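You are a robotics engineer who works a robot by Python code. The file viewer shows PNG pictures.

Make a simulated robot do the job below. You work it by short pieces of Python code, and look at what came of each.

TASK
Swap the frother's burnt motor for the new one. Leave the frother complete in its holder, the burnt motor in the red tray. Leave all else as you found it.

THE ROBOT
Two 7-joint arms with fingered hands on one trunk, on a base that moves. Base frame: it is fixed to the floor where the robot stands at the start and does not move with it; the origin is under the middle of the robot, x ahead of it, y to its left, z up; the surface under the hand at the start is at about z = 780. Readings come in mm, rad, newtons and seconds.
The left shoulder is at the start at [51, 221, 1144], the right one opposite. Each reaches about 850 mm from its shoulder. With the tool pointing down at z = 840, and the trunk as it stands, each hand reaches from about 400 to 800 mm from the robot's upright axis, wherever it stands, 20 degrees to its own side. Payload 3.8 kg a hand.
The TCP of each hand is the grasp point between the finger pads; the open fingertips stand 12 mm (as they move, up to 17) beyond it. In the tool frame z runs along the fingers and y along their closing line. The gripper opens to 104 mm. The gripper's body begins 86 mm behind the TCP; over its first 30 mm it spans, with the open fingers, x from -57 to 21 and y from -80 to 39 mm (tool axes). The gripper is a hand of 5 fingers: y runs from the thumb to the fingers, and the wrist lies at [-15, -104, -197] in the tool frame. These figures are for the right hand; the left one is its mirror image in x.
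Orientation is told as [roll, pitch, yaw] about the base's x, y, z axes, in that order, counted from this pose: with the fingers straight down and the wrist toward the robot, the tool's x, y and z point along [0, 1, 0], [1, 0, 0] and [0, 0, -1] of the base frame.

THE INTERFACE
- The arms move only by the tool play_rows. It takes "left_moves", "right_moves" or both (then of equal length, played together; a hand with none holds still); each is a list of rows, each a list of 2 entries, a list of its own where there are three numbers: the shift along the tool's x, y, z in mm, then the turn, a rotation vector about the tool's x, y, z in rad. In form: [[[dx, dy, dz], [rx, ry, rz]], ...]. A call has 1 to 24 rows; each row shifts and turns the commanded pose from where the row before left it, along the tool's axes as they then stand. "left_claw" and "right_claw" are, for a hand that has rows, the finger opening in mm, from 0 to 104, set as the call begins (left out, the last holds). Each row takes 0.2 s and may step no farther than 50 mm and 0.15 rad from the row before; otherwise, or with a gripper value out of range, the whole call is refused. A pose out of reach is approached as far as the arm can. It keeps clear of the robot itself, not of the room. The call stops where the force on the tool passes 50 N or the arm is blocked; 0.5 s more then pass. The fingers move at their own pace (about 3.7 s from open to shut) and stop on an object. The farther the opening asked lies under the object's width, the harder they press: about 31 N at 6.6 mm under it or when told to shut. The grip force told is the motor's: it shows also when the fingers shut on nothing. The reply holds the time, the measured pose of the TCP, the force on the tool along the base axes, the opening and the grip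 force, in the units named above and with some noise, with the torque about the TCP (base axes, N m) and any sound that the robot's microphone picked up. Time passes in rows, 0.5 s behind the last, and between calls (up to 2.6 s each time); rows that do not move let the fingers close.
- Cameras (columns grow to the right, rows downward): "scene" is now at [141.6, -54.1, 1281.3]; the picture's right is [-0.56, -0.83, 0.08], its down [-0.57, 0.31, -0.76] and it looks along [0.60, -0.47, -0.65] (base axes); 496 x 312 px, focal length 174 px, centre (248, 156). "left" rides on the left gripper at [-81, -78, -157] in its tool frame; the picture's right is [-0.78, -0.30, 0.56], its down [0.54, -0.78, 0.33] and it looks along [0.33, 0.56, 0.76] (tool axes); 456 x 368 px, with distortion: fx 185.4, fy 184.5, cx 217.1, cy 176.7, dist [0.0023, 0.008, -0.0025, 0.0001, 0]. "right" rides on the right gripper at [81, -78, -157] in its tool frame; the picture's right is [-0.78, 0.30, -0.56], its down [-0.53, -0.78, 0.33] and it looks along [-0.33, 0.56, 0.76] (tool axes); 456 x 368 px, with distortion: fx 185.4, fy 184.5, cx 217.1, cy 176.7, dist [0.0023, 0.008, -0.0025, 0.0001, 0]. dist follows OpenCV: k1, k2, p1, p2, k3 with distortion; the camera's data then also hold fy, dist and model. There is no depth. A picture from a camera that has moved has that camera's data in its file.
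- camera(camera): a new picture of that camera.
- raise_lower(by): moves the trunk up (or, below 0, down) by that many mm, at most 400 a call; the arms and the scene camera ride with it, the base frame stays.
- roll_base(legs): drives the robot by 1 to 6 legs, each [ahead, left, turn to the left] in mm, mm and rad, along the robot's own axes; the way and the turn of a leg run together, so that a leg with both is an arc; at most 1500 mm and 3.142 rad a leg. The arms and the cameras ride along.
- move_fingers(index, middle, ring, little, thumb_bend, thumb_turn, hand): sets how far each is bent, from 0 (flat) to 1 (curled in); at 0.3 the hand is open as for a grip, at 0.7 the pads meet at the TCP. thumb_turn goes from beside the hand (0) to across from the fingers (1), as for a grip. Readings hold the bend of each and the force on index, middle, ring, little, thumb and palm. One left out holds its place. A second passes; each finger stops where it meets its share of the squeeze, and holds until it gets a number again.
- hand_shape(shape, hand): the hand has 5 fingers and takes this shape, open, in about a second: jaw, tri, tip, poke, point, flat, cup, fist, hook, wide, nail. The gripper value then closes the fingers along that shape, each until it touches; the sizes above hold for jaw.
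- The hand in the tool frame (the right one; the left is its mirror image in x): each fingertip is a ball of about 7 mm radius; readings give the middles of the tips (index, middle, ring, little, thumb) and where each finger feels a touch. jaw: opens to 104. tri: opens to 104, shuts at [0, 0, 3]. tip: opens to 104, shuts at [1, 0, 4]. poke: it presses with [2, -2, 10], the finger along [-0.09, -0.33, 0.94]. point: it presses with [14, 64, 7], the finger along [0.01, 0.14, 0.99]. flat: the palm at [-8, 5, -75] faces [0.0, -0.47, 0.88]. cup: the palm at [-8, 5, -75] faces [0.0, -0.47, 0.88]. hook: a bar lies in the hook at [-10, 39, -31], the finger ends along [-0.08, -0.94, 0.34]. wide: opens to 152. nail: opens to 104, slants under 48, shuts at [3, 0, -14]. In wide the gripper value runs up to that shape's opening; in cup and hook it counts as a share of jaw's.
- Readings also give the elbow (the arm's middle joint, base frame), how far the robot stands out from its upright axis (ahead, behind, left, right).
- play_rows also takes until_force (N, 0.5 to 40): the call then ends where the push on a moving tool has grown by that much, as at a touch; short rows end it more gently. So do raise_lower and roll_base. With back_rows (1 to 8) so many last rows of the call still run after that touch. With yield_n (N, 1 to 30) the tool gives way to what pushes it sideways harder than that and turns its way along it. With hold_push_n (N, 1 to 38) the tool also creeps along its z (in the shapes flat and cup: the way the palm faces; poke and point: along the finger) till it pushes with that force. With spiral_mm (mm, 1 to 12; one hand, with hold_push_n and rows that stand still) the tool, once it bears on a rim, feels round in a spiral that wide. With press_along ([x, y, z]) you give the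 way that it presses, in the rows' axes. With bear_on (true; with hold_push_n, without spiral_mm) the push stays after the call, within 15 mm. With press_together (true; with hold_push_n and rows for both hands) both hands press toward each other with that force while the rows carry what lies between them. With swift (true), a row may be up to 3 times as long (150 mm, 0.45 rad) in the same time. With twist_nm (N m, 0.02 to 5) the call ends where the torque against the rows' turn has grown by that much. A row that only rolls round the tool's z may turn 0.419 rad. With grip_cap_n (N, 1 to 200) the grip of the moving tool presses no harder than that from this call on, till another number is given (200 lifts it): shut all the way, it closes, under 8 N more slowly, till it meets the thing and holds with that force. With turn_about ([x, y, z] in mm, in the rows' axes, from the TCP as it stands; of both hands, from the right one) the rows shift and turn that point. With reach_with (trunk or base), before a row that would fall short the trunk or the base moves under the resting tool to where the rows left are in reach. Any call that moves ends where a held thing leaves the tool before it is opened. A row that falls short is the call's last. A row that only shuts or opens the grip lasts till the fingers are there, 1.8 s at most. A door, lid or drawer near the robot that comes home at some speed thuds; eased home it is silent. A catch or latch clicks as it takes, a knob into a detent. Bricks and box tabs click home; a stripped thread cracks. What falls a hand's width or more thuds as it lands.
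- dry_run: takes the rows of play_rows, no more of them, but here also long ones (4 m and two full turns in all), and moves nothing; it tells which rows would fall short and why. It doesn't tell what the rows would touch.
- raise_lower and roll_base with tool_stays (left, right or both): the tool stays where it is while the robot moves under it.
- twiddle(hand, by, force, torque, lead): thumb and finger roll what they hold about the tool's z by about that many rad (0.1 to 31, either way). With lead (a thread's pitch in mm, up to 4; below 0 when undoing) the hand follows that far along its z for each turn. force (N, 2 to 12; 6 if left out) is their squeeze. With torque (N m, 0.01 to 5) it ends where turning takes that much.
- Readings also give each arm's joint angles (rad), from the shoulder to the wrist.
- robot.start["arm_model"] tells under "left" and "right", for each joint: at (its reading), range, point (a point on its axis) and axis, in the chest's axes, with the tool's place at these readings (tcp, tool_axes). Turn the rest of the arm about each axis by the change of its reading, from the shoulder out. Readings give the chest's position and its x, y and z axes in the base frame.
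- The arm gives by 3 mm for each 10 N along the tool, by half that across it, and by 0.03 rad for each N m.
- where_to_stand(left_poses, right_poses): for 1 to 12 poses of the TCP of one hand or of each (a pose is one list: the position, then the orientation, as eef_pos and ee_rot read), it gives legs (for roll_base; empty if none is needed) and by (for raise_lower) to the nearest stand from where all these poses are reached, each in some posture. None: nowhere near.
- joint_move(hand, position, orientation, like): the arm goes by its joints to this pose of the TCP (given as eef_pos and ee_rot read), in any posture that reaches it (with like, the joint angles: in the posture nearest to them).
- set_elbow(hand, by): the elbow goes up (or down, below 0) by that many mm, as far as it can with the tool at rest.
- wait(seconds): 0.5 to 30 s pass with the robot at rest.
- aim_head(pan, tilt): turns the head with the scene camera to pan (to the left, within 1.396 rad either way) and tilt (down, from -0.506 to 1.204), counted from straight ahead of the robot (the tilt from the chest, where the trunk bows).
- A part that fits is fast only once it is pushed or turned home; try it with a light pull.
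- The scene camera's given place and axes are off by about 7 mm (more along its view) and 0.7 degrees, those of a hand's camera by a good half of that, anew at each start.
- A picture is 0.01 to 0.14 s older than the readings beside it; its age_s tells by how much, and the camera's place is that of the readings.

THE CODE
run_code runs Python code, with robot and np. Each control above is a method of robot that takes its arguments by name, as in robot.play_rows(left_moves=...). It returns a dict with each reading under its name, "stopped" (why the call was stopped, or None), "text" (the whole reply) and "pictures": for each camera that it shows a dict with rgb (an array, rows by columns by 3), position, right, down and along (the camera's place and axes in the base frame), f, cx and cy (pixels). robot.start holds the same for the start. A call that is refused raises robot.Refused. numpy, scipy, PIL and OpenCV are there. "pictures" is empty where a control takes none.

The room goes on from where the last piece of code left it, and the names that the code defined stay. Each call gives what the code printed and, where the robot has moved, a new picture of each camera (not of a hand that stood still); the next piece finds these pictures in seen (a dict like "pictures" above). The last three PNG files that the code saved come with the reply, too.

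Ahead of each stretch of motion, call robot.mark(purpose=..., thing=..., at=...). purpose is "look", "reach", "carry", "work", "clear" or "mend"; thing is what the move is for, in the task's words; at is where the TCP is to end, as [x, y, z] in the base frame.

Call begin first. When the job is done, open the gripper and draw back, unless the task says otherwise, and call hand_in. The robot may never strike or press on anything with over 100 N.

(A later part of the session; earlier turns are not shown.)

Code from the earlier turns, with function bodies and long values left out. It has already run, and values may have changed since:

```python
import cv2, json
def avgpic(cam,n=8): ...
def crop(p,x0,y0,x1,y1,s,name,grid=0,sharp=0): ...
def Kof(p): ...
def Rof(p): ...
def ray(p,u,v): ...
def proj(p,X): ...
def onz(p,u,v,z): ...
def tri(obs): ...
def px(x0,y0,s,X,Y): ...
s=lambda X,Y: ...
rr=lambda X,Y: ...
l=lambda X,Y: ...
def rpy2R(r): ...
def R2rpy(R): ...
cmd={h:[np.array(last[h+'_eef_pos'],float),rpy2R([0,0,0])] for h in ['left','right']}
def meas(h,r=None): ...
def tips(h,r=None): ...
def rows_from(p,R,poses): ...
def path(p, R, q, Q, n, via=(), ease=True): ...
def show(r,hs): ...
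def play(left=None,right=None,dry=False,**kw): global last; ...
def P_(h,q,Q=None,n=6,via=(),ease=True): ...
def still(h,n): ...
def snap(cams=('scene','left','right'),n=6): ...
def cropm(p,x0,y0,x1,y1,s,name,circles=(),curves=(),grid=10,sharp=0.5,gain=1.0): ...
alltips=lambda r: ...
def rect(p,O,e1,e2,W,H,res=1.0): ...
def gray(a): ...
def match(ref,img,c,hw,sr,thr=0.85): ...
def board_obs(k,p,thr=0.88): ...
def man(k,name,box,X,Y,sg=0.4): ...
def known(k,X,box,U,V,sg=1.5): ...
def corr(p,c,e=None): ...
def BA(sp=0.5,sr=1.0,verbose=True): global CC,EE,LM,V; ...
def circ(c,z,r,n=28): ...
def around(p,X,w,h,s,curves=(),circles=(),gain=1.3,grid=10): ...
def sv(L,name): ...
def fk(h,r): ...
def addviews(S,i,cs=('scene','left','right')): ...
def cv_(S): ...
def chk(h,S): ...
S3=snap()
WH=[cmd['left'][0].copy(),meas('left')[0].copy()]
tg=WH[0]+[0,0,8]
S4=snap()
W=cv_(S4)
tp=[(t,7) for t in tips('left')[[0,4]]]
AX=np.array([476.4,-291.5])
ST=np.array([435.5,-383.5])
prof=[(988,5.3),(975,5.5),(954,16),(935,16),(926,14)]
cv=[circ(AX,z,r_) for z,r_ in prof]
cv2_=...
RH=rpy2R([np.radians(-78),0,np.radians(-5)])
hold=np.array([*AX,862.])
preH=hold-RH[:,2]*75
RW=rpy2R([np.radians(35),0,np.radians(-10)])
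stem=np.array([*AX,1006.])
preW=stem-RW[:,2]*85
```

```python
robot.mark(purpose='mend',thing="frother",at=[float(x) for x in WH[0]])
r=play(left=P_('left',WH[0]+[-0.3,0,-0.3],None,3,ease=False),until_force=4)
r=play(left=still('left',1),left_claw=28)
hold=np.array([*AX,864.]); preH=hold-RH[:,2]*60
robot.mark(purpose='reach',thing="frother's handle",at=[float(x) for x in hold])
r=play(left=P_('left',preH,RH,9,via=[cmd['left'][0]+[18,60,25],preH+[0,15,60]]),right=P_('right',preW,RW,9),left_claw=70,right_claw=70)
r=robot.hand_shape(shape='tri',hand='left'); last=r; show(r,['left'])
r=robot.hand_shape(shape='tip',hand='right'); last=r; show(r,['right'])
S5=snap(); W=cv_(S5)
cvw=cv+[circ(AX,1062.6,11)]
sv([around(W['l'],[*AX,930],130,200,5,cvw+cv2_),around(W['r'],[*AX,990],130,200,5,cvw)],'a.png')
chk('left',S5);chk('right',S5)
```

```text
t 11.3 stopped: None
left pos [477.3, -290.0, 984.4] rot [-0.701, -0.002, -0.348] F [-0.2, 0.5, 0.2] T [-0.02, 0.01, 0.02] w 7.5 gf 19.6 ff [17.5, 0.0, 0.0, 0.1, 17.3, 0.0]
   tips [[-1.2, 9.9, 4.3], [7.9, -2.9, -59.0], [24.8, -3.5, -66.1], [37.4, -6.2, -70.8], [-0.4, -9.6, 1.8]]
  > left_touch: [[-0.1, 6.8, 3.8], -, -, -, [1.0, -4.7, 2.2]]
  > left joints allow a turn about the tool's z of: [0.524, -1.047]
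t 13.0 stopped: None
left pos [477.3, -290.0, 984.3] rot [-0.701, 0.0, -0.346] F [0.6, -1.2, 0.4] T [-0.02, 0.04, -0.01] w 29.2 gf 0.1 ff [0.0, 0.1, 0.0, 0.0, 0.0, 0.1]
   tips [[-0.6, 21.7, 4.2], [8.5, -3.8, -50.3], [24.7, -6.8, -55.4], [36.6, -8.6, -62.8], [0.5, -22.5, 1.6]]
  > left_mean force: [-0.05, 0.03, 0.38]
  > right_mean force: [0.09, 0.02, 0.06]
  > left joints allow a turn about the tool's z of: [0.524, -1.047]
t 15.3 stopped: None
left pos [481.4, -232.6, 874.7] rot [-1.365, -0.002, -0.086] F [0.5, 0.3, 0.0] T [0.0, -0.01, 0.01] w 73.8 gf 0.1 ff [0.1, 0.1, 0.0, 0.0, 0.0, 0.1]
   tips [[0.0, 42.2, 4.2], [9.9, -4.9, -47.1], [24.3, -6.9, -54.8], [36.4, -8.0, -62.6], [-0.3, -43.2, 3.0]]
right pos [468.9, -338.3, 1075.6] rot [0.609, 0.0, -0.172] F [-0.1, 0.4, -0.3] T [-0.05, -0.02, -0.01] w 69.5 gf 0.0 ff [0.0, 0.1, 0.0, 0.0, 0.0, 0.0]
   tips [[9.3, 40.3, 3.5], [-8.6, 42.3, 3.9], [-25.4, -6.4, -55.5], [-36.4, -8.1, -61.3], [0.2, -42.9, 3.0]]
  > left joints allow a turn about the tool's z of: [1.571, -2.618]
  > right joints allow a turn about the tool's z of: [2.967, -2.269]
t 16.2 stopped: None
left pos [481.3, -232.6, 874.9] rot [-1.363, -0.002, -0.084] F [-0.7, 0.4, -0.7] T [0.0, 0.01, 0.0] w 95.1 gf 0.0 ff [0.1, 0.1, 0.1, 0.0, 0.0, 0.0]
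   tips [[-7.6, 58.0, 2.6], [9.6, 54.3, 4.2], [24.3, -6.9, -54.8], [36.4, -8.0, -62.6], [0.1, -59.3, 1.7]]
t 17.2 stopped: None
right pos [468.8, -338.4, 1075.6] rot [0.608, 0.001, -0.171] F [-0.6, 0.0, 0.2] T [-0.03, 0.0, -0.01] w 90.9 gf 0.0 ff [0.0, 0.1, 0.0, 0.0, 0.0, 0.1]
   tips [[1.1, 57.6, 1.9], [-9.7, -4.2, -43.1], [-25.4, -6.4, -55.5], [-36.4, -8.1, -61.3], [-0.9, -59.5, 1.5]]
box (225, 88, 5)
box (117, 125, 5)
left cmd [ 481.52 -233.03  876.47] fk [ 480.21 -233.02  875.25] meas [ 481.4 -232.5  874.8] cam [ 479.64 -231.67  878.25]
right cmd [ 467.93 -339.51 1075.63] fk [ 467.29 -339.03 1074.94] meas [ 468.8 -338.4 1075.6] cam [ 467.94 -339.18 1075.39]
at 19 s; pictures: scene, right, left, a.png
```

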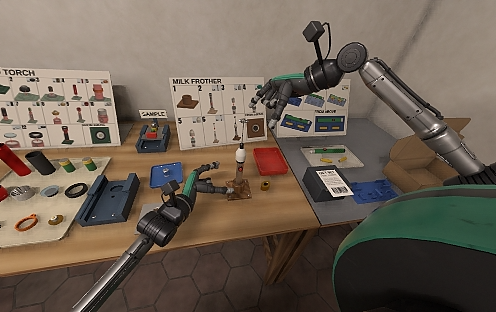

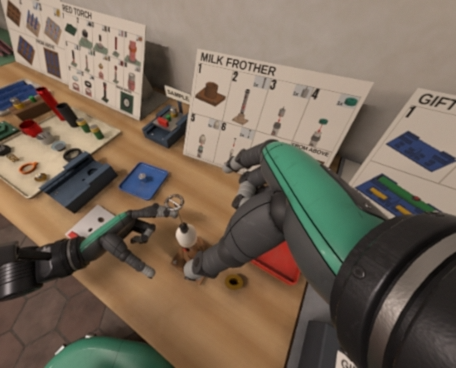

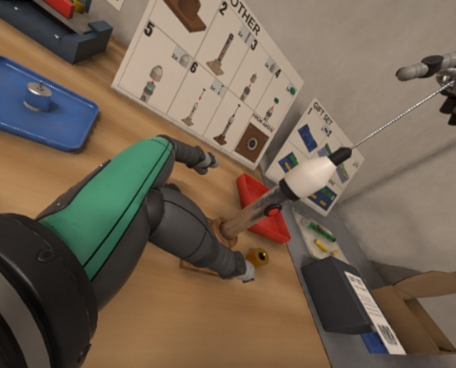

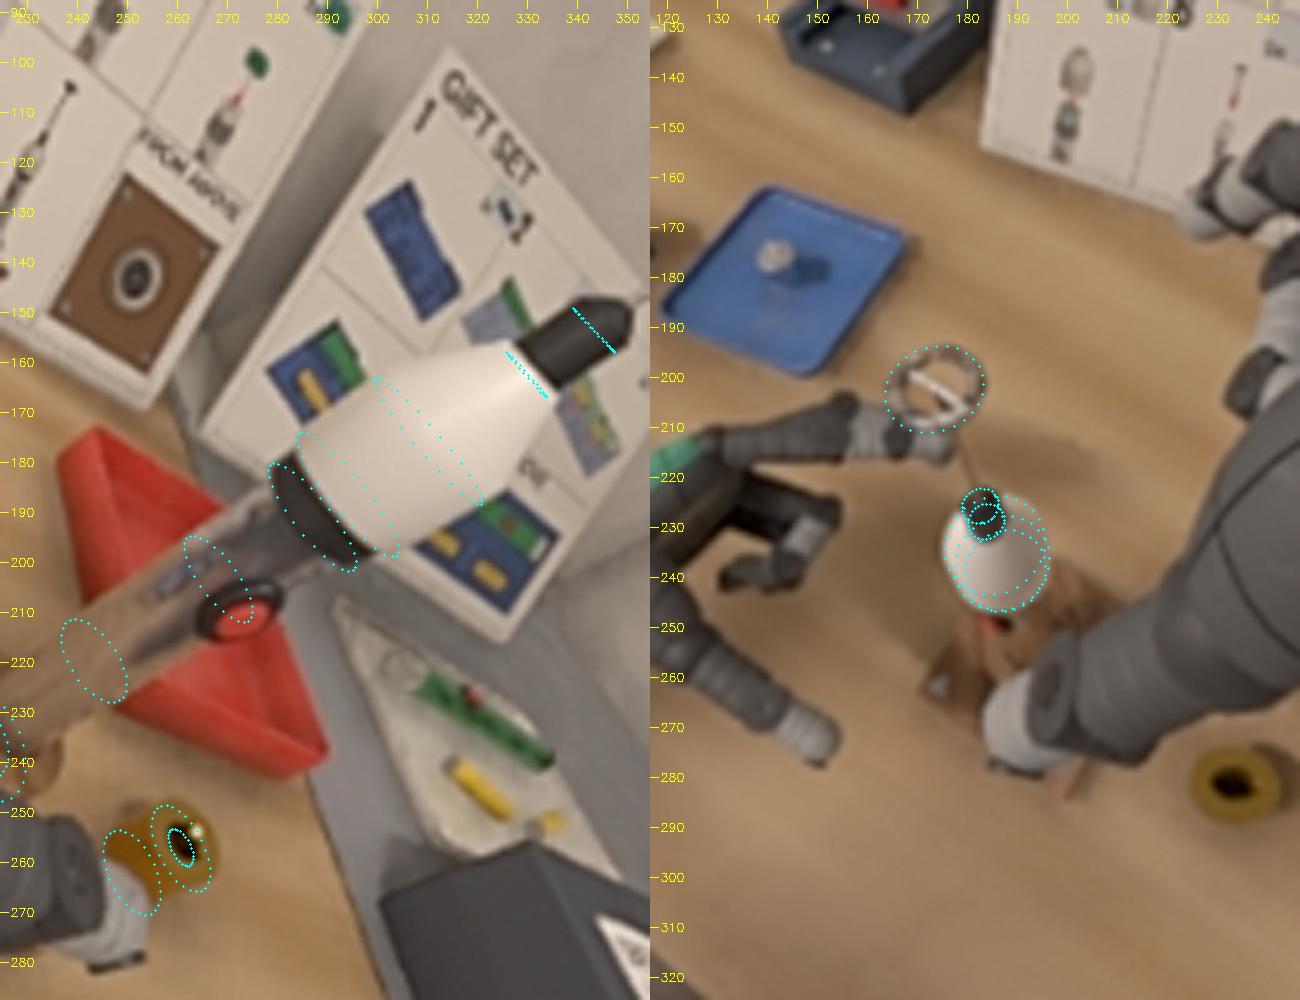

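```python
addviews(S5,5,('left','right'))
man('l5','stand',(225,88,5),184,843); man('r5','stand',(117,125,5),1234-650,784); man('r5','motor',(117,125,5),775-650,256)
BA()
def side(p,c,z0,z1,hw=35,s=8,gain=1.2,sharp=0.6):
    d=np.r_[np.array(c[:2])-p['position'][:2],0]; d/=np.linalg.norm(d); e=np.cross(d,[0,0,1])
    a=rect(p,np.array([c[0],c[1],z1])-e*hw,e,np.array([0,0,-1.]),2*hw,z1-z0,1/s)
    a=(255*(a/255.)**(1/gain)).astype(np.uint8)
    b=cv2.GaussianBlur(a,(0,0),s*0.9); a=np.ascontiguousarray(cv2.addWeighted(a,1+sharp,b,-sharp,0))
    for z in range(int(z0//5+1)*5,int(z1),5):
        Y=int((z1-z)*s); cv2.line(a,(0,Y),(8,Y),(255,255,0),1); cv2.circle(a,(int(hw*s),Y),1,(0,255,255),-1)
        if z%10==0: cv2.putText(a,str(z),(10,Y+4),0,0.4,(255,255,0),1)
    for x in range(-int(hw//5)*5,int(hw)+1,5):
        X=int((x+hw)*s); cv2.line(a,(X,0),(X,8),(255,255,0),1)
        if x%10==0: cv2.putText(a,str(x),(X-8,22),0,0.4,(255,255,0),1)
    print('side: right=',e[:2],'cam',p['position'])
    return a
sv([side(V['l5'],AX,790,1080,35,4),side(V['r5'],AX,790,1080,35,4),side(V['r1'],AX,790,1080,35,4),side(V['l1'],AX,790,1080,35,4)],'a.png')
sv([around(V['l5'],LM['motor']-[0,0,10],60,60,12),around(V['l5'],LM['stand']-[0,0,10],40,40,18)],'b.png')
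sv([side(V['l5'],LM['motor'],770,830,30,10)],'c.png')
```

```text
l5 23; r5 18; {'s0': 0.33, 'l0': 0.24, 'r0': 0.31, 'l1': 0.25, 'l1k': 0.78, 'r1': 0.22, 'r1k': 1.06, 's1': 0.34, 'l2': 0.24, 'l2k': 0.86, 'r2': 0.15, 'r2k': 0.53, 'l5': 0.2, 'r5': 0.2, 'c': 0.71, 'e': 0.53}
[[ 4.04 -2.76  2.4  10.42 -1.57 -6.04  0.25 -0.07  0.04]
 [-2.19  1.48  7.16 -6.12 -0.03 -0.13  0.08  0.39 -0.19]
 [ 2.45  1.22 -0.58  1.73 -4.89 -3.82 -0.04  0.38 -0.12]]
[[ 0.04 -0.04  0.    0.12 -0.02 -0.15]
 [ 0.07  0.01 -0.19  0.46  0.47  0.09]
 [-0.24  0.31  0.14 -0.76 -0.46  0.05]
 [ 0.43 -0.03  0.01 -0.14  0.75  0.14]
 [ 0.37 -0.17 -0.05  0.74  0.1  -0.34]
 [ 0.01  0.    0.01  0.01 -0.01  0.07]
 [-0.32 -0.57 -0.06  0.83 -0.88 -0.13]
 [ 0.22 -0.36 -0.29  0.86  0.55  0.  ]
 [-0.25  0.7   0.33 -1.68 -0.36 -0.1 ]
 [-0.25  0.27  0.18 -0.76 -0.37  0.15]]
BL [ 519.24 -272.65  791.55] [1.47 1.51 3.83]
BR [ 494.21 -333.68  789.29] [1.37 0.86 2.85]
FL [ 459.08 -247.35  789.81] [0.75 0.74 1.7 ]
FR [ 433.11 -307.64  789.36] [0.7  0.74 1.71]
bat [ 413.9 -722.8  791.6] [1.12 5.   4.61]
button [ 463.73 -285.54  900.93] [0.61 0.54 1.2 ]
hole1 [532.2  -30.13 787.78] [1.83 1.4  3.67]
hole2 [502.35 -18.64 790.35] [1.06 1.38 2.83]
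hub [ 476.73 -291.39  981.43] [0.54 0.4  0.89]
motor [667.83 -95.55 809.96] [1.54 1.25 1.92]
pen [ 461.74 -761.89  809.97] [1.37 5.7  4.6 ]
ring [ 476.18 -291.5  1062.69] [0.58 0.46 0.73]
stand [ 435.67 -382.92  802.31] [0.67 0.82 1.28]
side: right= [-0.96 -0.29] cam [416.28 -92.76 983.42]
side: right= [ 0.55 -0.83] cam [ 386.15 -351.18 1250.09]
side: right= [ 0.56 -0.83] cam [ 371.87 -361.64 1187.59]
side: right= [-0.96 -0.28] cam [ 442.57 -177.02 1200.89]
box (7, 66, 12)
box (236, 238, 18)
side: right= [-0.01 -1.  ] cam [416.28 -92.76 983.42]
at 19 s; pictures: a.png, b.png, c.png
```

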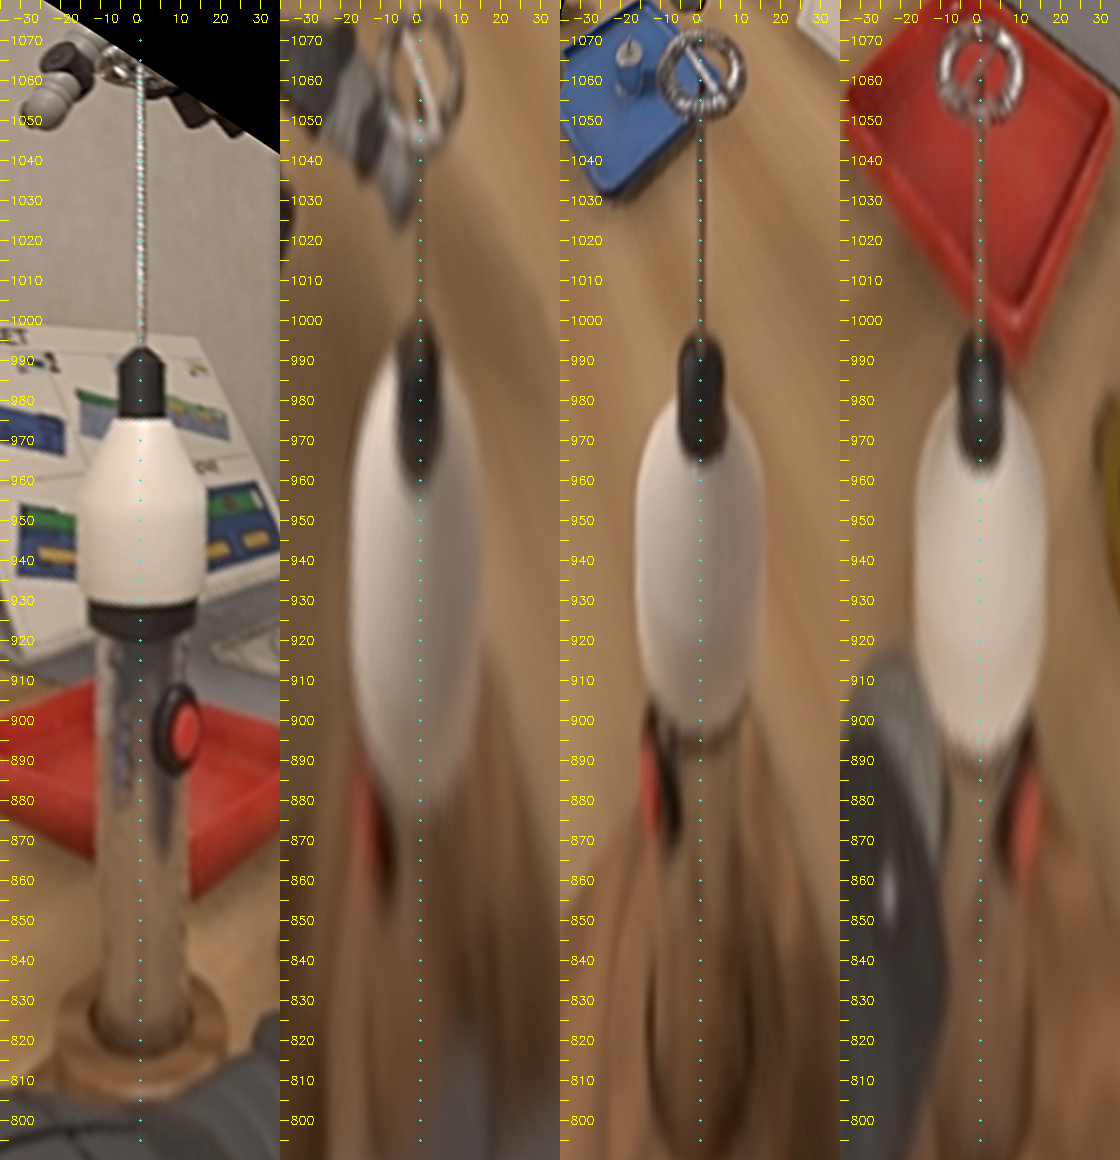

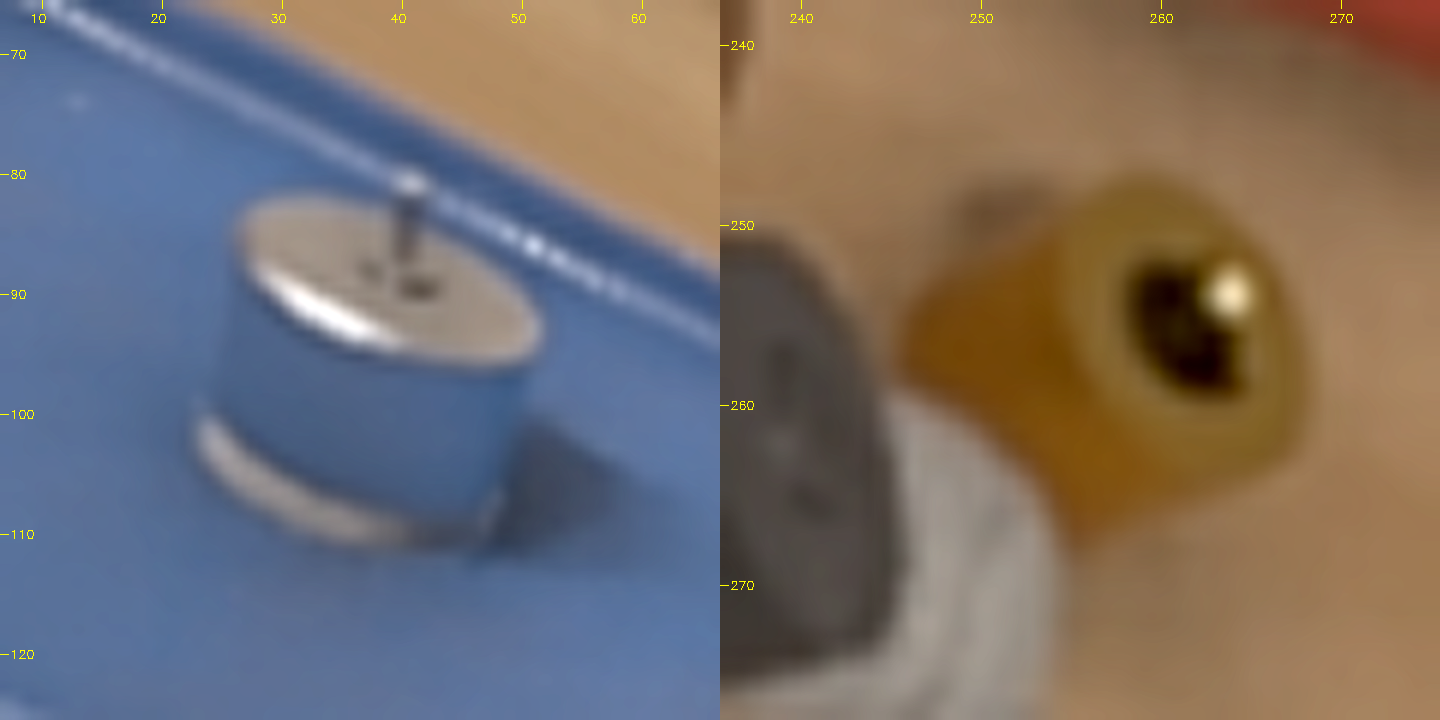

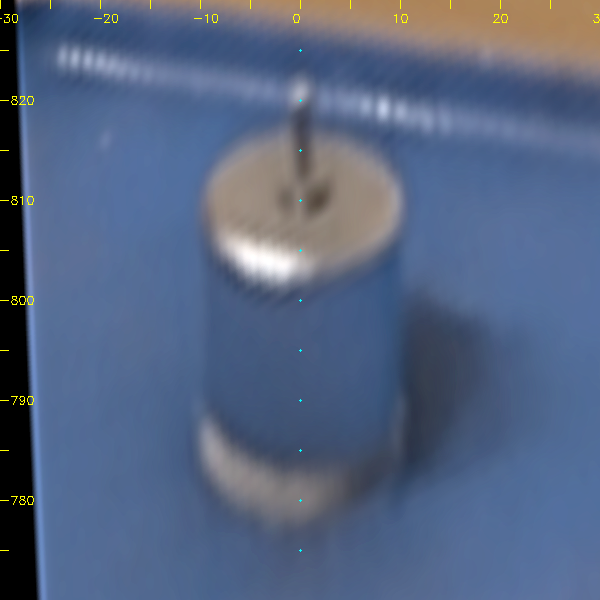

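```python
AX=np.array([476.3,-291.2])
hold=np.array([*AX,863.])
tl_=hold-RH@np.array([0.5,-0.5,2.0]); 
stem=np.array([*AX,1005.])
tr_=stem-RW@np.array([0.3,-0.6,3.0])-np.array([0.5,0.7,0])
robot.mark(purpose='reach',thing="frother's handle and whisk",at=[float(x) for x in tr_])
r=play(left=P_('left',tl_,RH,9),right=P_('right',tr_,RW,9),left_claw=36,right_claw=18)
S6=snap(); W=cv_(S6)
def tp_(h,idx=(0,1,4)): return [(t,7) for t in tips(h)[list(idx)]]
cvw=[circ(AX,z,r_) for z,r_ in prof]+[circ(AX,1062.6,11),np.array([[*AX,z] for z in range(995,1062,2)])]
sv([around(W['l'],[*AX,863],70,70,8,[circ(AX,863,11.5)],tp_('left')),around(W['l'],stem,70,70,8,cvw,tp_('right',(0,4))),around(W['r'],stem,70,70,8,cvw,tp_('right',(0,4))+tp_('left'))],'a.png')
chk('left',S6);chk('right',S6)
print(tips('left')[[0,1,4]]); print(tips('right')[[0,4]],tips('right')[[0,4]].mean(0))
```

```text
t 21.2 stopped: None
left pos [476.5, -289.8, 862.7] rot [-1.364, -0.001, -0.083] F [0.0, 1.0, -0.3] T [0.0, -0.03, 0.01] w 35.6 gf 0.1 ff [0.0, 0.1, 0.0, 0.0, 0.0, 0.0]
   tips [[-9.8, 25.2, 3.8], [8.9, 25.4, 4.1], [24.3, -6.9, -54.8], [36.9, -8.6, -62.2], [0.3, -25.3, 2.8]]
right pos [477.2, -293.5, 1006.2] rot [0.609, 0.0, -0.169] F [0.0, 0.3, 0.0] T [0.02, 0.0, 0.02] w 15.5 gf 0.1 ff [0.0, 0.0, 0.0, 0.0, 0.0, 0.0]
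   tips [[-0.3, 16.2, 4.3], [-9.3, -3.7, -47.3], [-24.9, -7.5, -55.6], [-36.0, -7.8, -60.9], [0.2, -17.2, 2.3]]
  > left joints allow a turn about the tool's z of: [1.222, -1.571]
  > right joints allow a turn about the tool's z of: [2.967, -3.316]
box (187, 173, 8)
box (336, 60, 8)
box (176, 174, 8)
left cmd [ 476.96 -289.4   863.9 ] fk [ 476.1  -289.69  863.32] meas [ 476.5 -289.8  862.7] cam [ 475.98 -287.43  864.47]
right cmd [ 476.05 -293.94 1007.29] fk [ 475.34 -293.46 1006.86] meas [ 477.2 -293.5 1006.2] cam [ 475.82 -293.38 1006.29]
[[ 501.13 -297.6   871.54]
 [ 501.64 -294.08  853.17]
 [ 451.07 -290.37  861.81]]
[[ 493.54 -294.04 1002.5 ]
 [ 460.49 -289.15 1004.43]] [ 477.02 -291.6  1003.46]
at 21 s; pictures: scene, right, left, a.png
```

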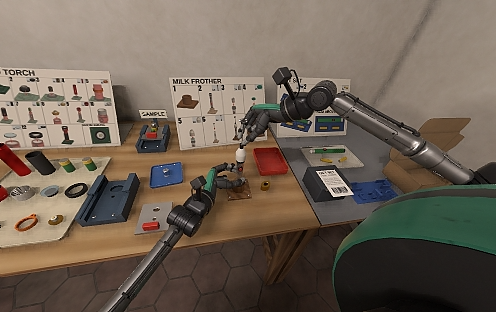

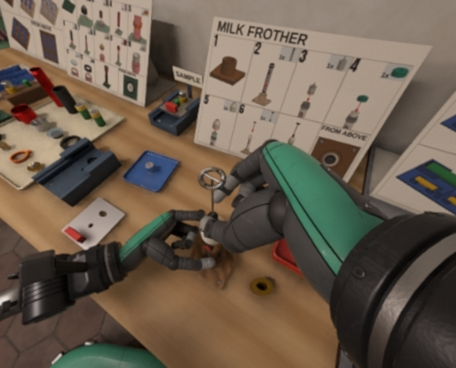

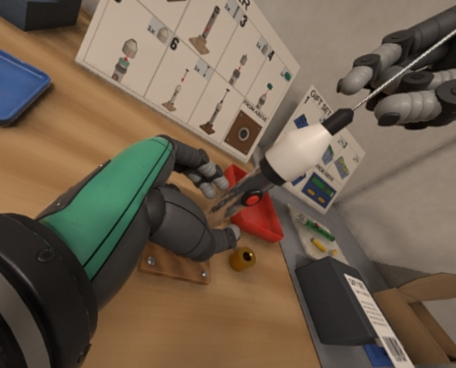

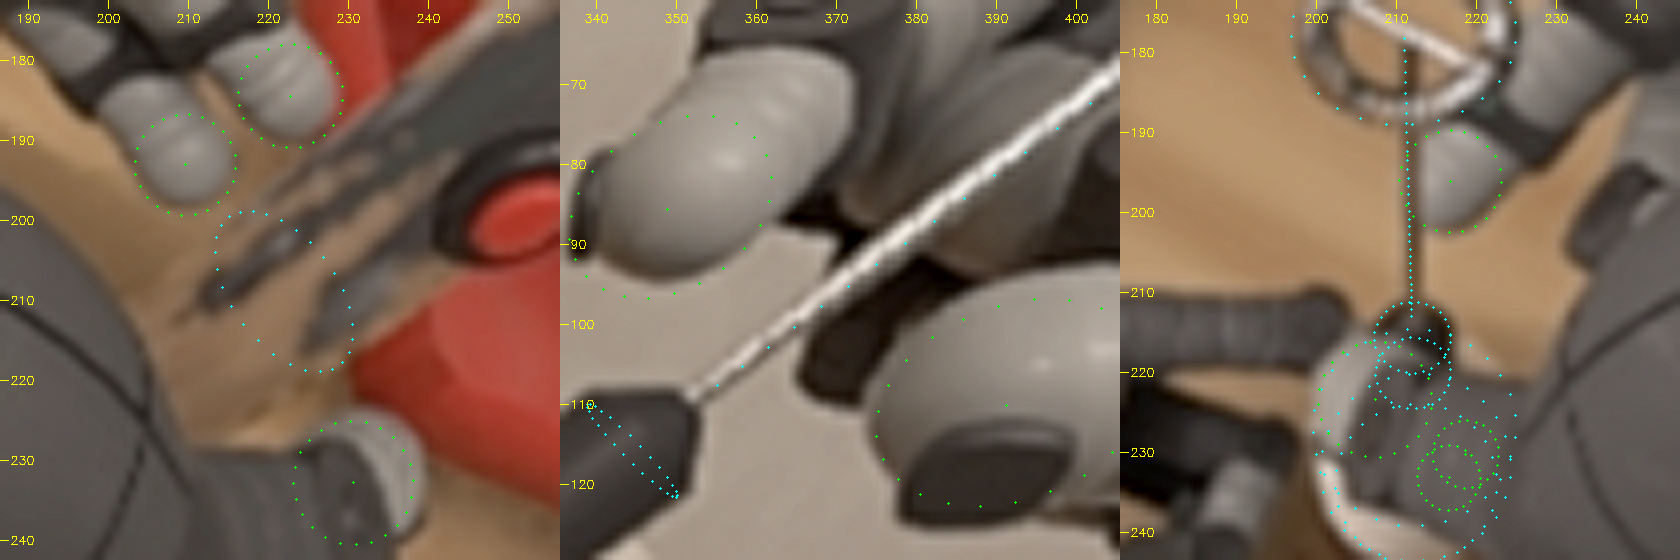

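```python
r=play(left=still('left',3),left_claw=0,grip_cap_n=26)
S7=snap(); W=cv_(S7); W6=cv_(S6)
sv([side(W6['l'],AX,820,1060,35,4),side(W['l'],AX,820,1060,35,4),side(W6['r'],AX,840,1080,35,4),side(W['r'],AX,840,1080,35,4)],'a.png')
sv([around(W['l'],[*AX,863],70,70,8,[circ(AX,863,11.5)],tp_('left')),around(W['r'],stem,70,70,8,cvw,tp_('right',(0,4)))],'b.png')
chk('left',S7);chk('right',S7)
print(tips('left')[[0,1,4]]); print(tips('right')[[0,4]],tips('right')[[0,4]].mean(0))
```

```text
t 23.1 stopped: None
left pos [476.4, -289.7, 862.5] rot [-1.363, 0.0, -0.085] F [-0.8, 0.1, 0.0] T [0.02, 0.05, -0.03] w 15.5 gf 26.0 ff [12.3, 11.2, 0.1, 0.0, 23.7, 0.0]
   tips [[-9.5, 13.6, 3.8], [8.5, 14.4, 3.8], [24.0, -7.3, -62.9], [36.2, -8.1, -68.9], [-0.2, -17.2, 1.0]]
  > left_mean force: [-0.02, 0.09, -0.02]
  > left_touch: [[-10.1, 9.6, 2.5], [9.2, 11.4, 4.0], -, -, [0.0, -11.9, 1.8]]
  > right_mean force: [-0.27, 0.07, 0.06]
  > left joints allow a turn about the tool's z of: [1.222, -1.571]
side: right= [-0.91 -0.41] cam [ 412.66 -148.29  970.15]
side: right= [-0.91 -0.41] cam [ 412.65 -148.29  970.15]
side: right= [ 0.18 -0.98] cam [ 394.   -305.91 1181.19]
side: right= [ 0.18 -0.98] cam [ 393.9  -306.01 1181.19]
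box (187, 173, 8)
box (176, 173, 8)
left cmd [ 476.96 -289.4   863.9 ] fk [ 476.27 -289.14  863.38] meas [ 476.4 -289.7  862.5] cam [ 475.59 -287.44  864.25]
right cmd [ 476.05 -293.94 1007.29] fk [ 475.39 -293.56 1006.82] meas [ 477.1 -293.7 1006.3] cam [ 475.72 -293.48 1006.29]
[[ 489.47 -296.51  871.01]
 [ 490.58 -292.88  853.4 ]
 [ 459.18 -289.26  862.49]]
[[ 493.44 -294.24 1002.6 ]
 [ 460.39 -289.35 1004.53]] [ 476.92 -291.8  1003.56]
at 23 s; pictures: scene, left, a.png, b.png
```

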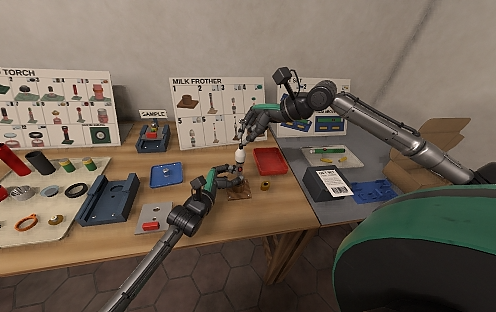

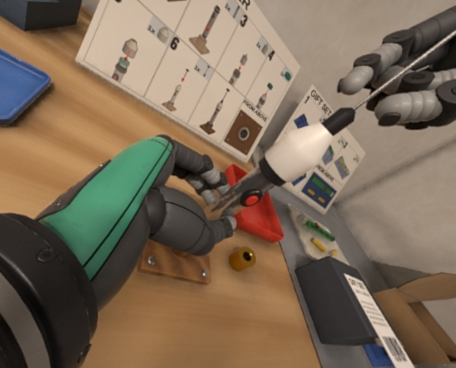

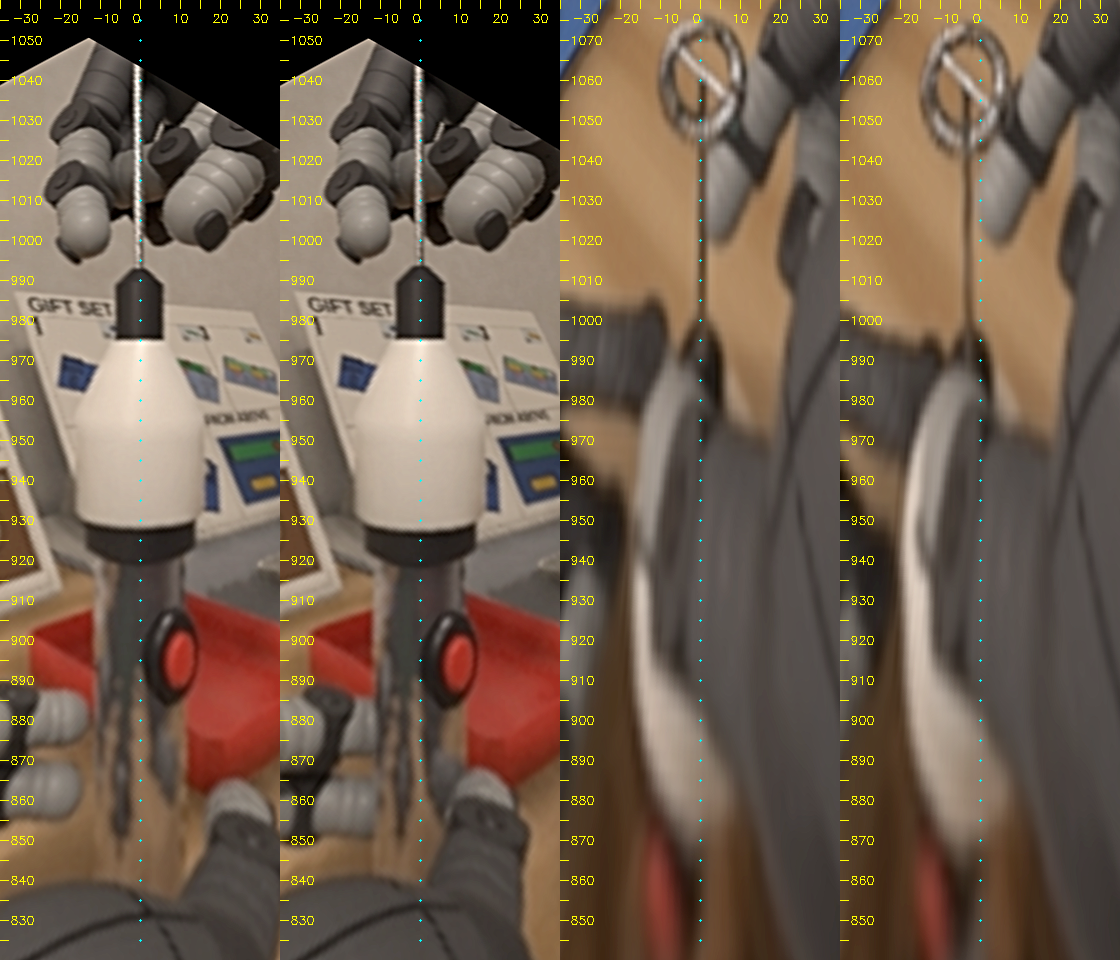

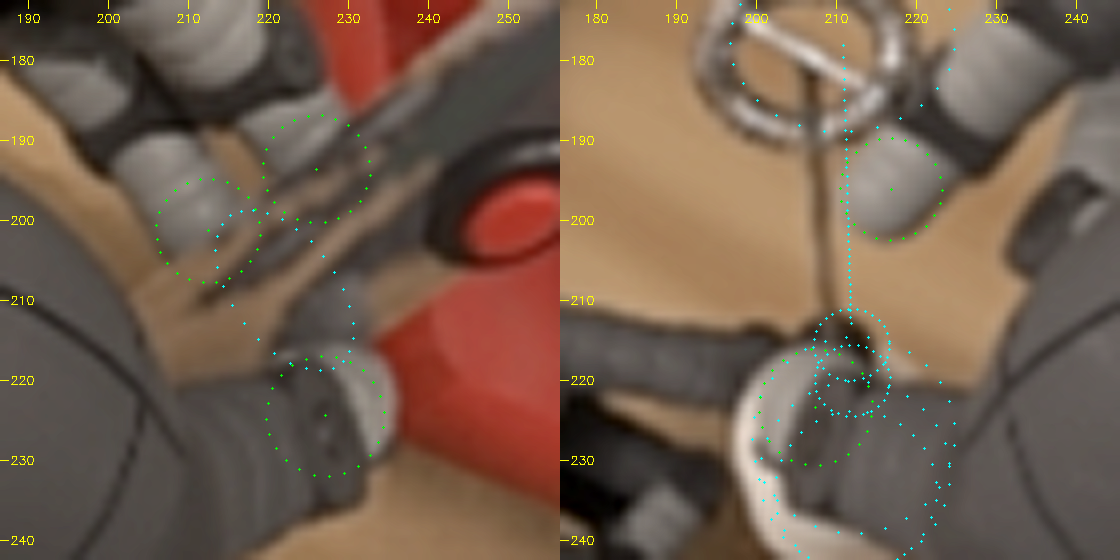

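```python
tg=cmd['right'][0]+[-1.5,3.2,0.3]
robot.mark(purpose='reach',thing="frother's whisk",at=[float(x) for x in tg])
r=play(right=[(tg,RW)]*4,right_claw=0,grip_cap_n=22)
S8=snap(); W=cv_(S8); W7=cv_(S7)
sv([side(W7['l'],AX,880,1060,35,5),side(W['l'],AX,880,1060,35,5),side(W7['r'],AX,900,1080,35,5),side(W['r'],AX,900,1080,35,5)],'a.png')
chk('right',S8); show(r,['left'])
print(tips('right')[[0,4]],tips('right')[[0,4]].mean(0))
```

```text
t 24.4 stopped: None
right pos [474.5, -290.7, 1006.8] rot [0.609, 0.0, -0.169] F [-0.1, 1.1, 1.5] T [-0.03, -0.01, 0.02] w 0.1 gf 10.7 ff [1.1, 0.0, 0.0, 0.1, 0.1, 0.0]
   tips [[2.9, -1.5, 3.1], [-8.9, -3.9, -50.3], [-25.1, -6.5, -58.3], [-35.9, -7.9, -64.2], [-3.6, -3.8, 1.9]]
  > left_mean force: [0.25, -1.34, -0.21]
  > left_touch: [[-9.3, 10.1, 3.4], [8.9, 10.4, 4.1], -, -, [0.0, -12.0, 2.7]]
  > right_mean force: [0.06, 0.28, 0.27]
  > right_touch: [[0.7, 0.8, -15.9], -, -, -, -]
  > right joints allow a turn about the tool's z of: [2.967, -3.316]
side: right= [-0.91 -0.41] cam [ 412.65 -148.29  970.15]
side: right= [-0.91 -0.41] cam [ 412.66 -151.1   970.46]
side: right= [ 0.18 -0.98] cam [ 393.9  -306.01 1181.19]
side: right= [ 0.15 -0.99] cam [ 391.7  -304.01 1181.79]
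right cmd [ 474.55 -290.74 1007.59] fk [ 474.31 -290.89 1007.44] meas [ 474.5 -290.7 1006.8] cam [ 473.52 -291.48 1006.89]
t 24.4 stopped: None
left pos [476.2, -291.6, 863.8] rot [-1.363, -0.001, -0.085] F [2.0, -5.1, -0.2] T [0.03, -0.02, 0.01] w 15.3 gf 26.1 ff [12.6, 12.1, 0.0, 0.1, 22.7, 0.0]
   tips [[-9.5, 13.6, 3.8], [8.5, 14.4, 3.8], [24.6, -4.5, -65.7], [37.2, -4.3, -71.2], [0.3, -16.1, 1.5]]
  > left_mean force: [0.25, -1.34, -0.21]
  > left_touch: [[-9.3, 10.1, 3.4], [8.9, 10.4, 4.1], -, -, [0.0, -12.0, 2.7]]
  > right_mean force: [0.06, 0.28, 0.27]
  > right_touch: [[0.7, 0.8, -15.9], -, -, -, -]
  > right joints allow a turn about the tool's z of: [2.967, -3.316]
[[ 473.72 -286.35 1005.92]
 [ 470.44 -291.9  1003.18]] [ 472.08 -289.13 1004.55]
at 24 s; pictures: scene, right, a.png
```

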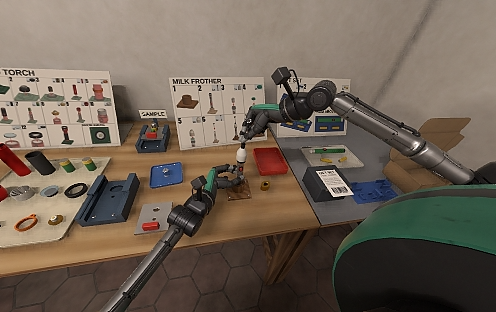

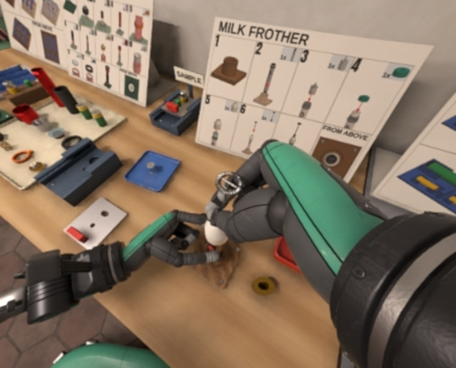

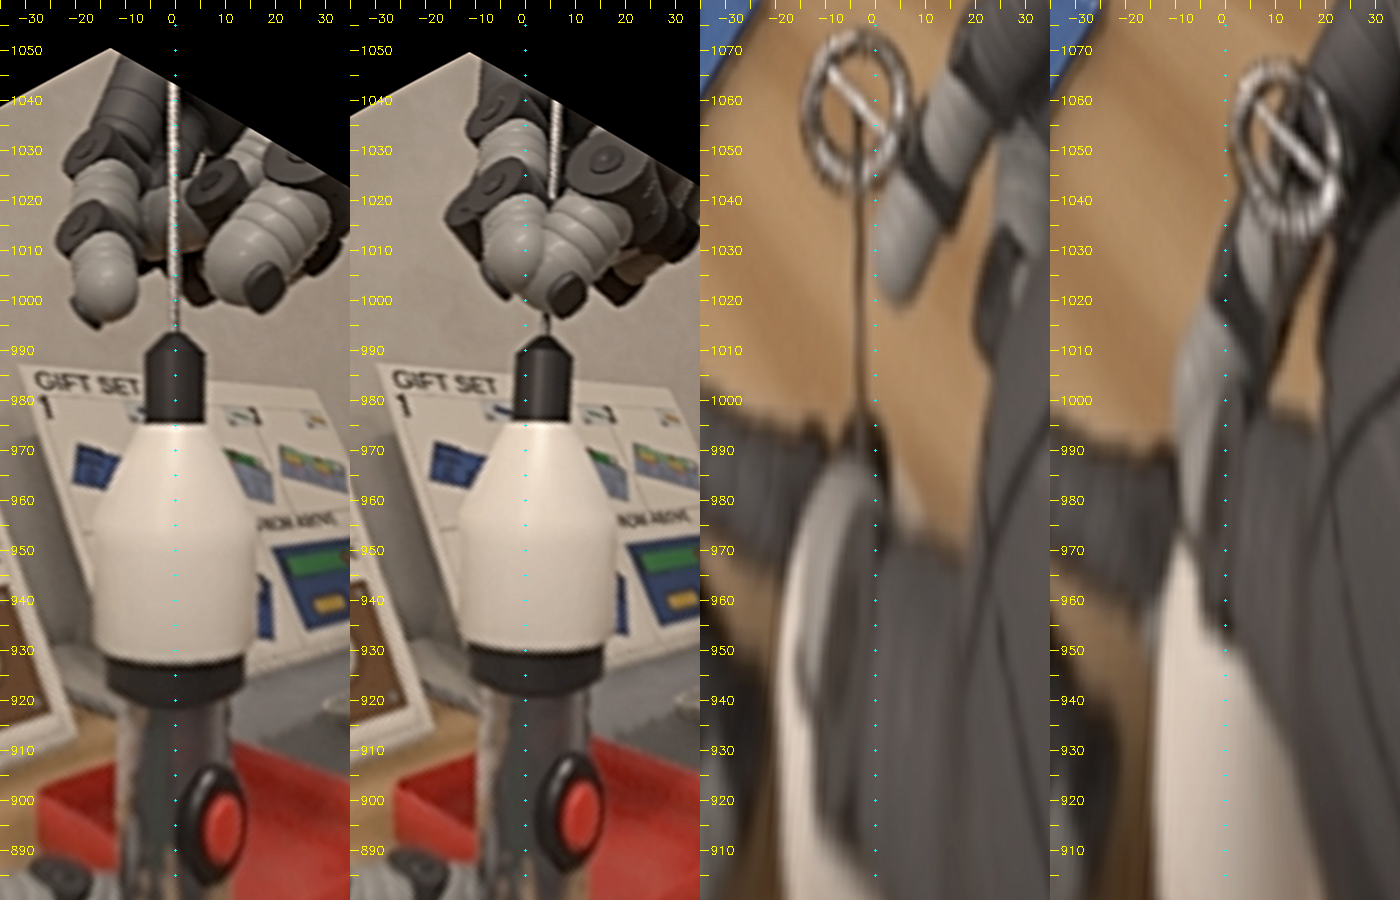

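```python
tg=cmd['right'][0]+[0.5,-2.0,-21.5]
robot.mark(purpose='mend',thing="frother's whisk",at=[float(x) for x in tg])
r=play(right=still('right',1),right_claw=26)
r=play(right=P_('right',tg,RW,4))
S9=snap(); W=cv_(S9)
sv([side(W7['l'],AX,880,1060,35,5),side(W['l'],AX,880,1060,35,5),side(W7['r'],AX,900,1080,35,5),side(W['r'],AX,900,1080,35,5)],'a.png')
sv([around(W['r'],[*AX,1000],100,100,8,cvw,tp_('right',(0,4)))],'b.png')
chk('right',S9); show(r,['left'])
print(tips('right')[[0,4]],tips('right')[[0,4]].mean(0))
```

```text
t 25.8 stopped: None
right pos [474.6, -290.7, 1006.8] rot [0.608, 0.0, -0.172] F [0.7, -0.4, 0.0] T [-0.02, -0.01, 0.03] w 27.3 gf 0.1 ff [0.0, 0.1, 0.0, 0.0, 0.0, 0.0]
   tips [[-0.5, 20.4, 3.9], [-9.0, -3.7, -48.0], [-25.2, -7.5, -56.5], [-36.0, -8.4, -62.1], [0.5, -20.5, 2.8]]
  > left_mean force: [-0.15, -1.96, 0.18]
  > left_touch: [[-8.5, 10.7, 3.1], [8.5, 10.6, 3.6], -, -, [-0.1, -11.6, 2.1]]
  > right_mean force: [0.04, 0.57, 0.32]
  > right joints allow a turn about the tool's z of: [2.967, -3.316]
t 27.7 stopped: None
right pos [475.1, -292.2, 986.2] rot [0.61, 0.001, -0.171] F [-0.2, 0.1, -0.7] T [0.01, 0.03, 0.01] w 27.4 gf 0.1 ff [0.1, 0.1, 0.0, 0.0, 0.0, 0.1]
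   tips [[-0.5, 20.4, 3.9], [-8.4, -3.3, -47.1], [-25.2, -7.5, -56.5], [-36.0, -8.4, -62.1], [0.5, -20.5, 2.8]]
  > left_touch: [[-8.5, 9.9, 2.5], [8.1, 11.2, 3.9], -, -, [0.6, -12.4, 1.5]]
  > right joints allow a turn about the tool's z of: [2.967, -3.316]
side: right= [-0.91 -0.41] cam [ 412.65 -148.29  970.15]
side: right= [-0.91 -0.41] cam [ 411.97 -148.08  969.95]
side: right= [ 0.18 -0.98] cam [ 393.9  -306.01 1181.19]
side: right= [ 0.17 -0.99] cam [ 392.8  -305.51 1160.39]
box (162, 150, 8)
right cmd [ 475.05 -292.74  986.09] fk [ 474.25 -292.61  985.83] meas [ 475.1 -292.2  986.2] cam [ 474.5  -292.94  985.44]
t 27.7 stopped: None
left pos [476.8, -290.4, 862.3] rot [-1.363, 0.001, -0.083] F [-0.4, -0.2, 0.1] T [0.03, 0.0, 0.03] w 14.8 gf 25.8 ff [12.3, 11.4, 0.1, 0.1, 23.4, 0.1]
   tips [[-8.6, 13.4, 4.5], [8.2, 15.6, 3.9], [24.6, -4.5, -65.7], [37.2, -4.3, -71.2], [-0.2, -17.2, 2.8]]
  > left_touch: [[-8.5, 9.9, 2.5], [8.1, 11.2, 3.9], -, -, [0.6, -12.4, 1.5]]
  > right joints allow a turn about the tool's z of: [2.967, -3.316]
[[ 495.51 -293.87  982.7 ]
 [ 455.24 -286.73  984.21]] [ 475.37 -290.3   983.45]
at 28 s; pictures: scene, right, a.png, b.png
```

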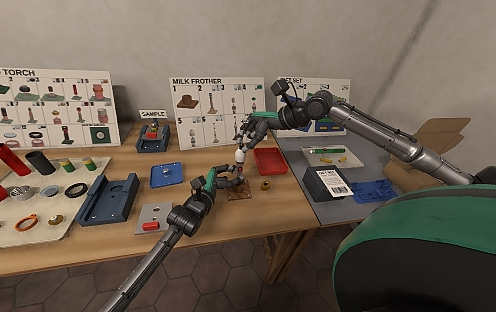

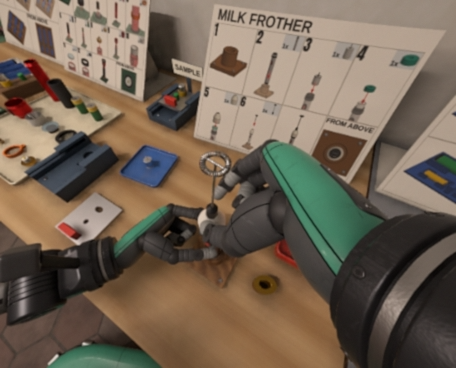

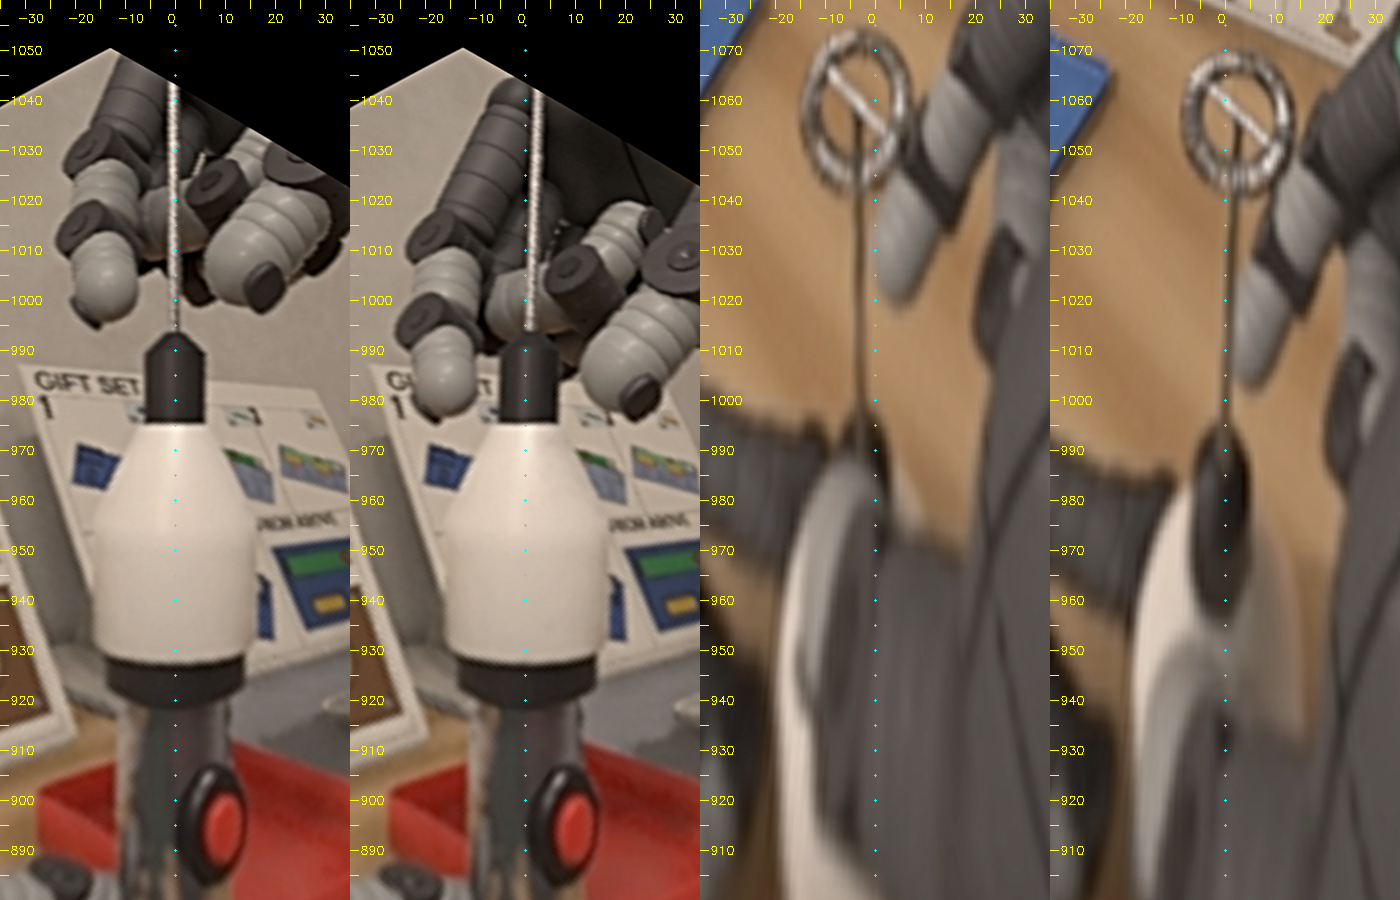

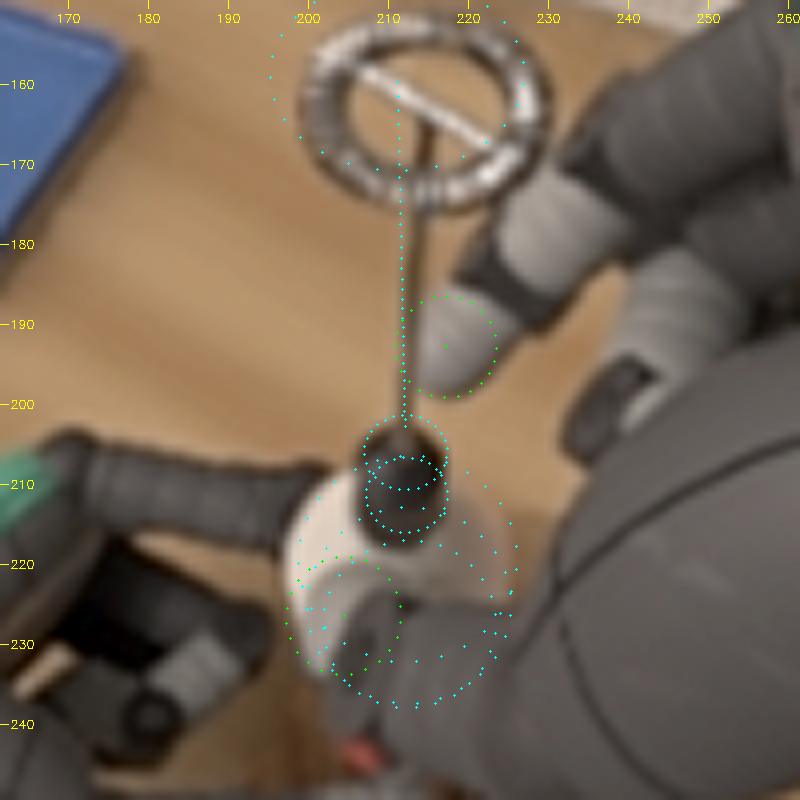

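```python
tg=cmd['right'][0]+[0,0,-1.0]
robot.mark(purpose='reach',thing="frother's whisk",at=[float(x) for x in tg])
r=play(right=[(tg,RW)]*9,right_claw=0,grip_cap_n=14)
S10=snap(); W9=W; W=cv_(S10)
sv([side(W9['l'],AX,880,1060,35,5),side(W['l'],AX,880,1060,35,5),side(W9['r'],AX,900,1080,35,5),side(W['r'],AX,900,1080,35,5)],'a.png')
chk('right',S10)
print(tips('right')[[0,4]],tips('right')[[0,4]].mean(0))
```

```text
t 29.9 stopped: None
right pos [475.0, -293.2, 986.3] rot [0.61, 0.001, -0.171] F [-0.5, 0.1, -0.2] T [0.01, -0.02, 0.03] w 7.5 gf 14.2 ff [13.7, 0.1, 0.0, 0.0, 13.4, 0.0]
   tips [[3.8, 7.3, 3.4], [-9.2, -3.4, -57.0], [-25.4, -6.9, -64.1], [-37.6, -7.6, -68.9], [-0.8, -12.4, 2.2]]
  > left_mean force: [0.04, 0.16, -0.08]
  > left_touch: [[-9.2, 10.7, 3.1], [8.5, 11.0, 4.1], -, -, [-0.2, -12.4, 1.7]]
  > right_mean force: [0.08, -0.02, 0.47]
  > right_touch: [[3.0, 3.7, 3.8], -, -, -, [0.2, -6.9, 2.0]]
  > right joints allow a turn about the tool's z of: [2.967, -3.316]
side: right= [-0.91 -0.41] cam [ 411.97 -148.08  969.95]
side: right= [-0.91 -0.41] cam [ 411.96 -148.18  969.95]
side: right= [ 0.17 -0.99] cam [ 392.8  -305.51 1160.39]
side: right= [ 0.17 -0.99] cam [ 392.9  -305.81 1160.79]
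right cmd [ 475.05 -292.74  985.09] fk [ 474.38 -293.23  984.51] meas [ 475.  -293.2  986.3] cam [ 474.6  -293.24  985.84]
[[ 483.05 -289.45  985.68]
 [ 462.88 -290.49  984.05]] [ 472.97 -289.97  984.87]
at 30 s; pictures: scene, right, a.png
```

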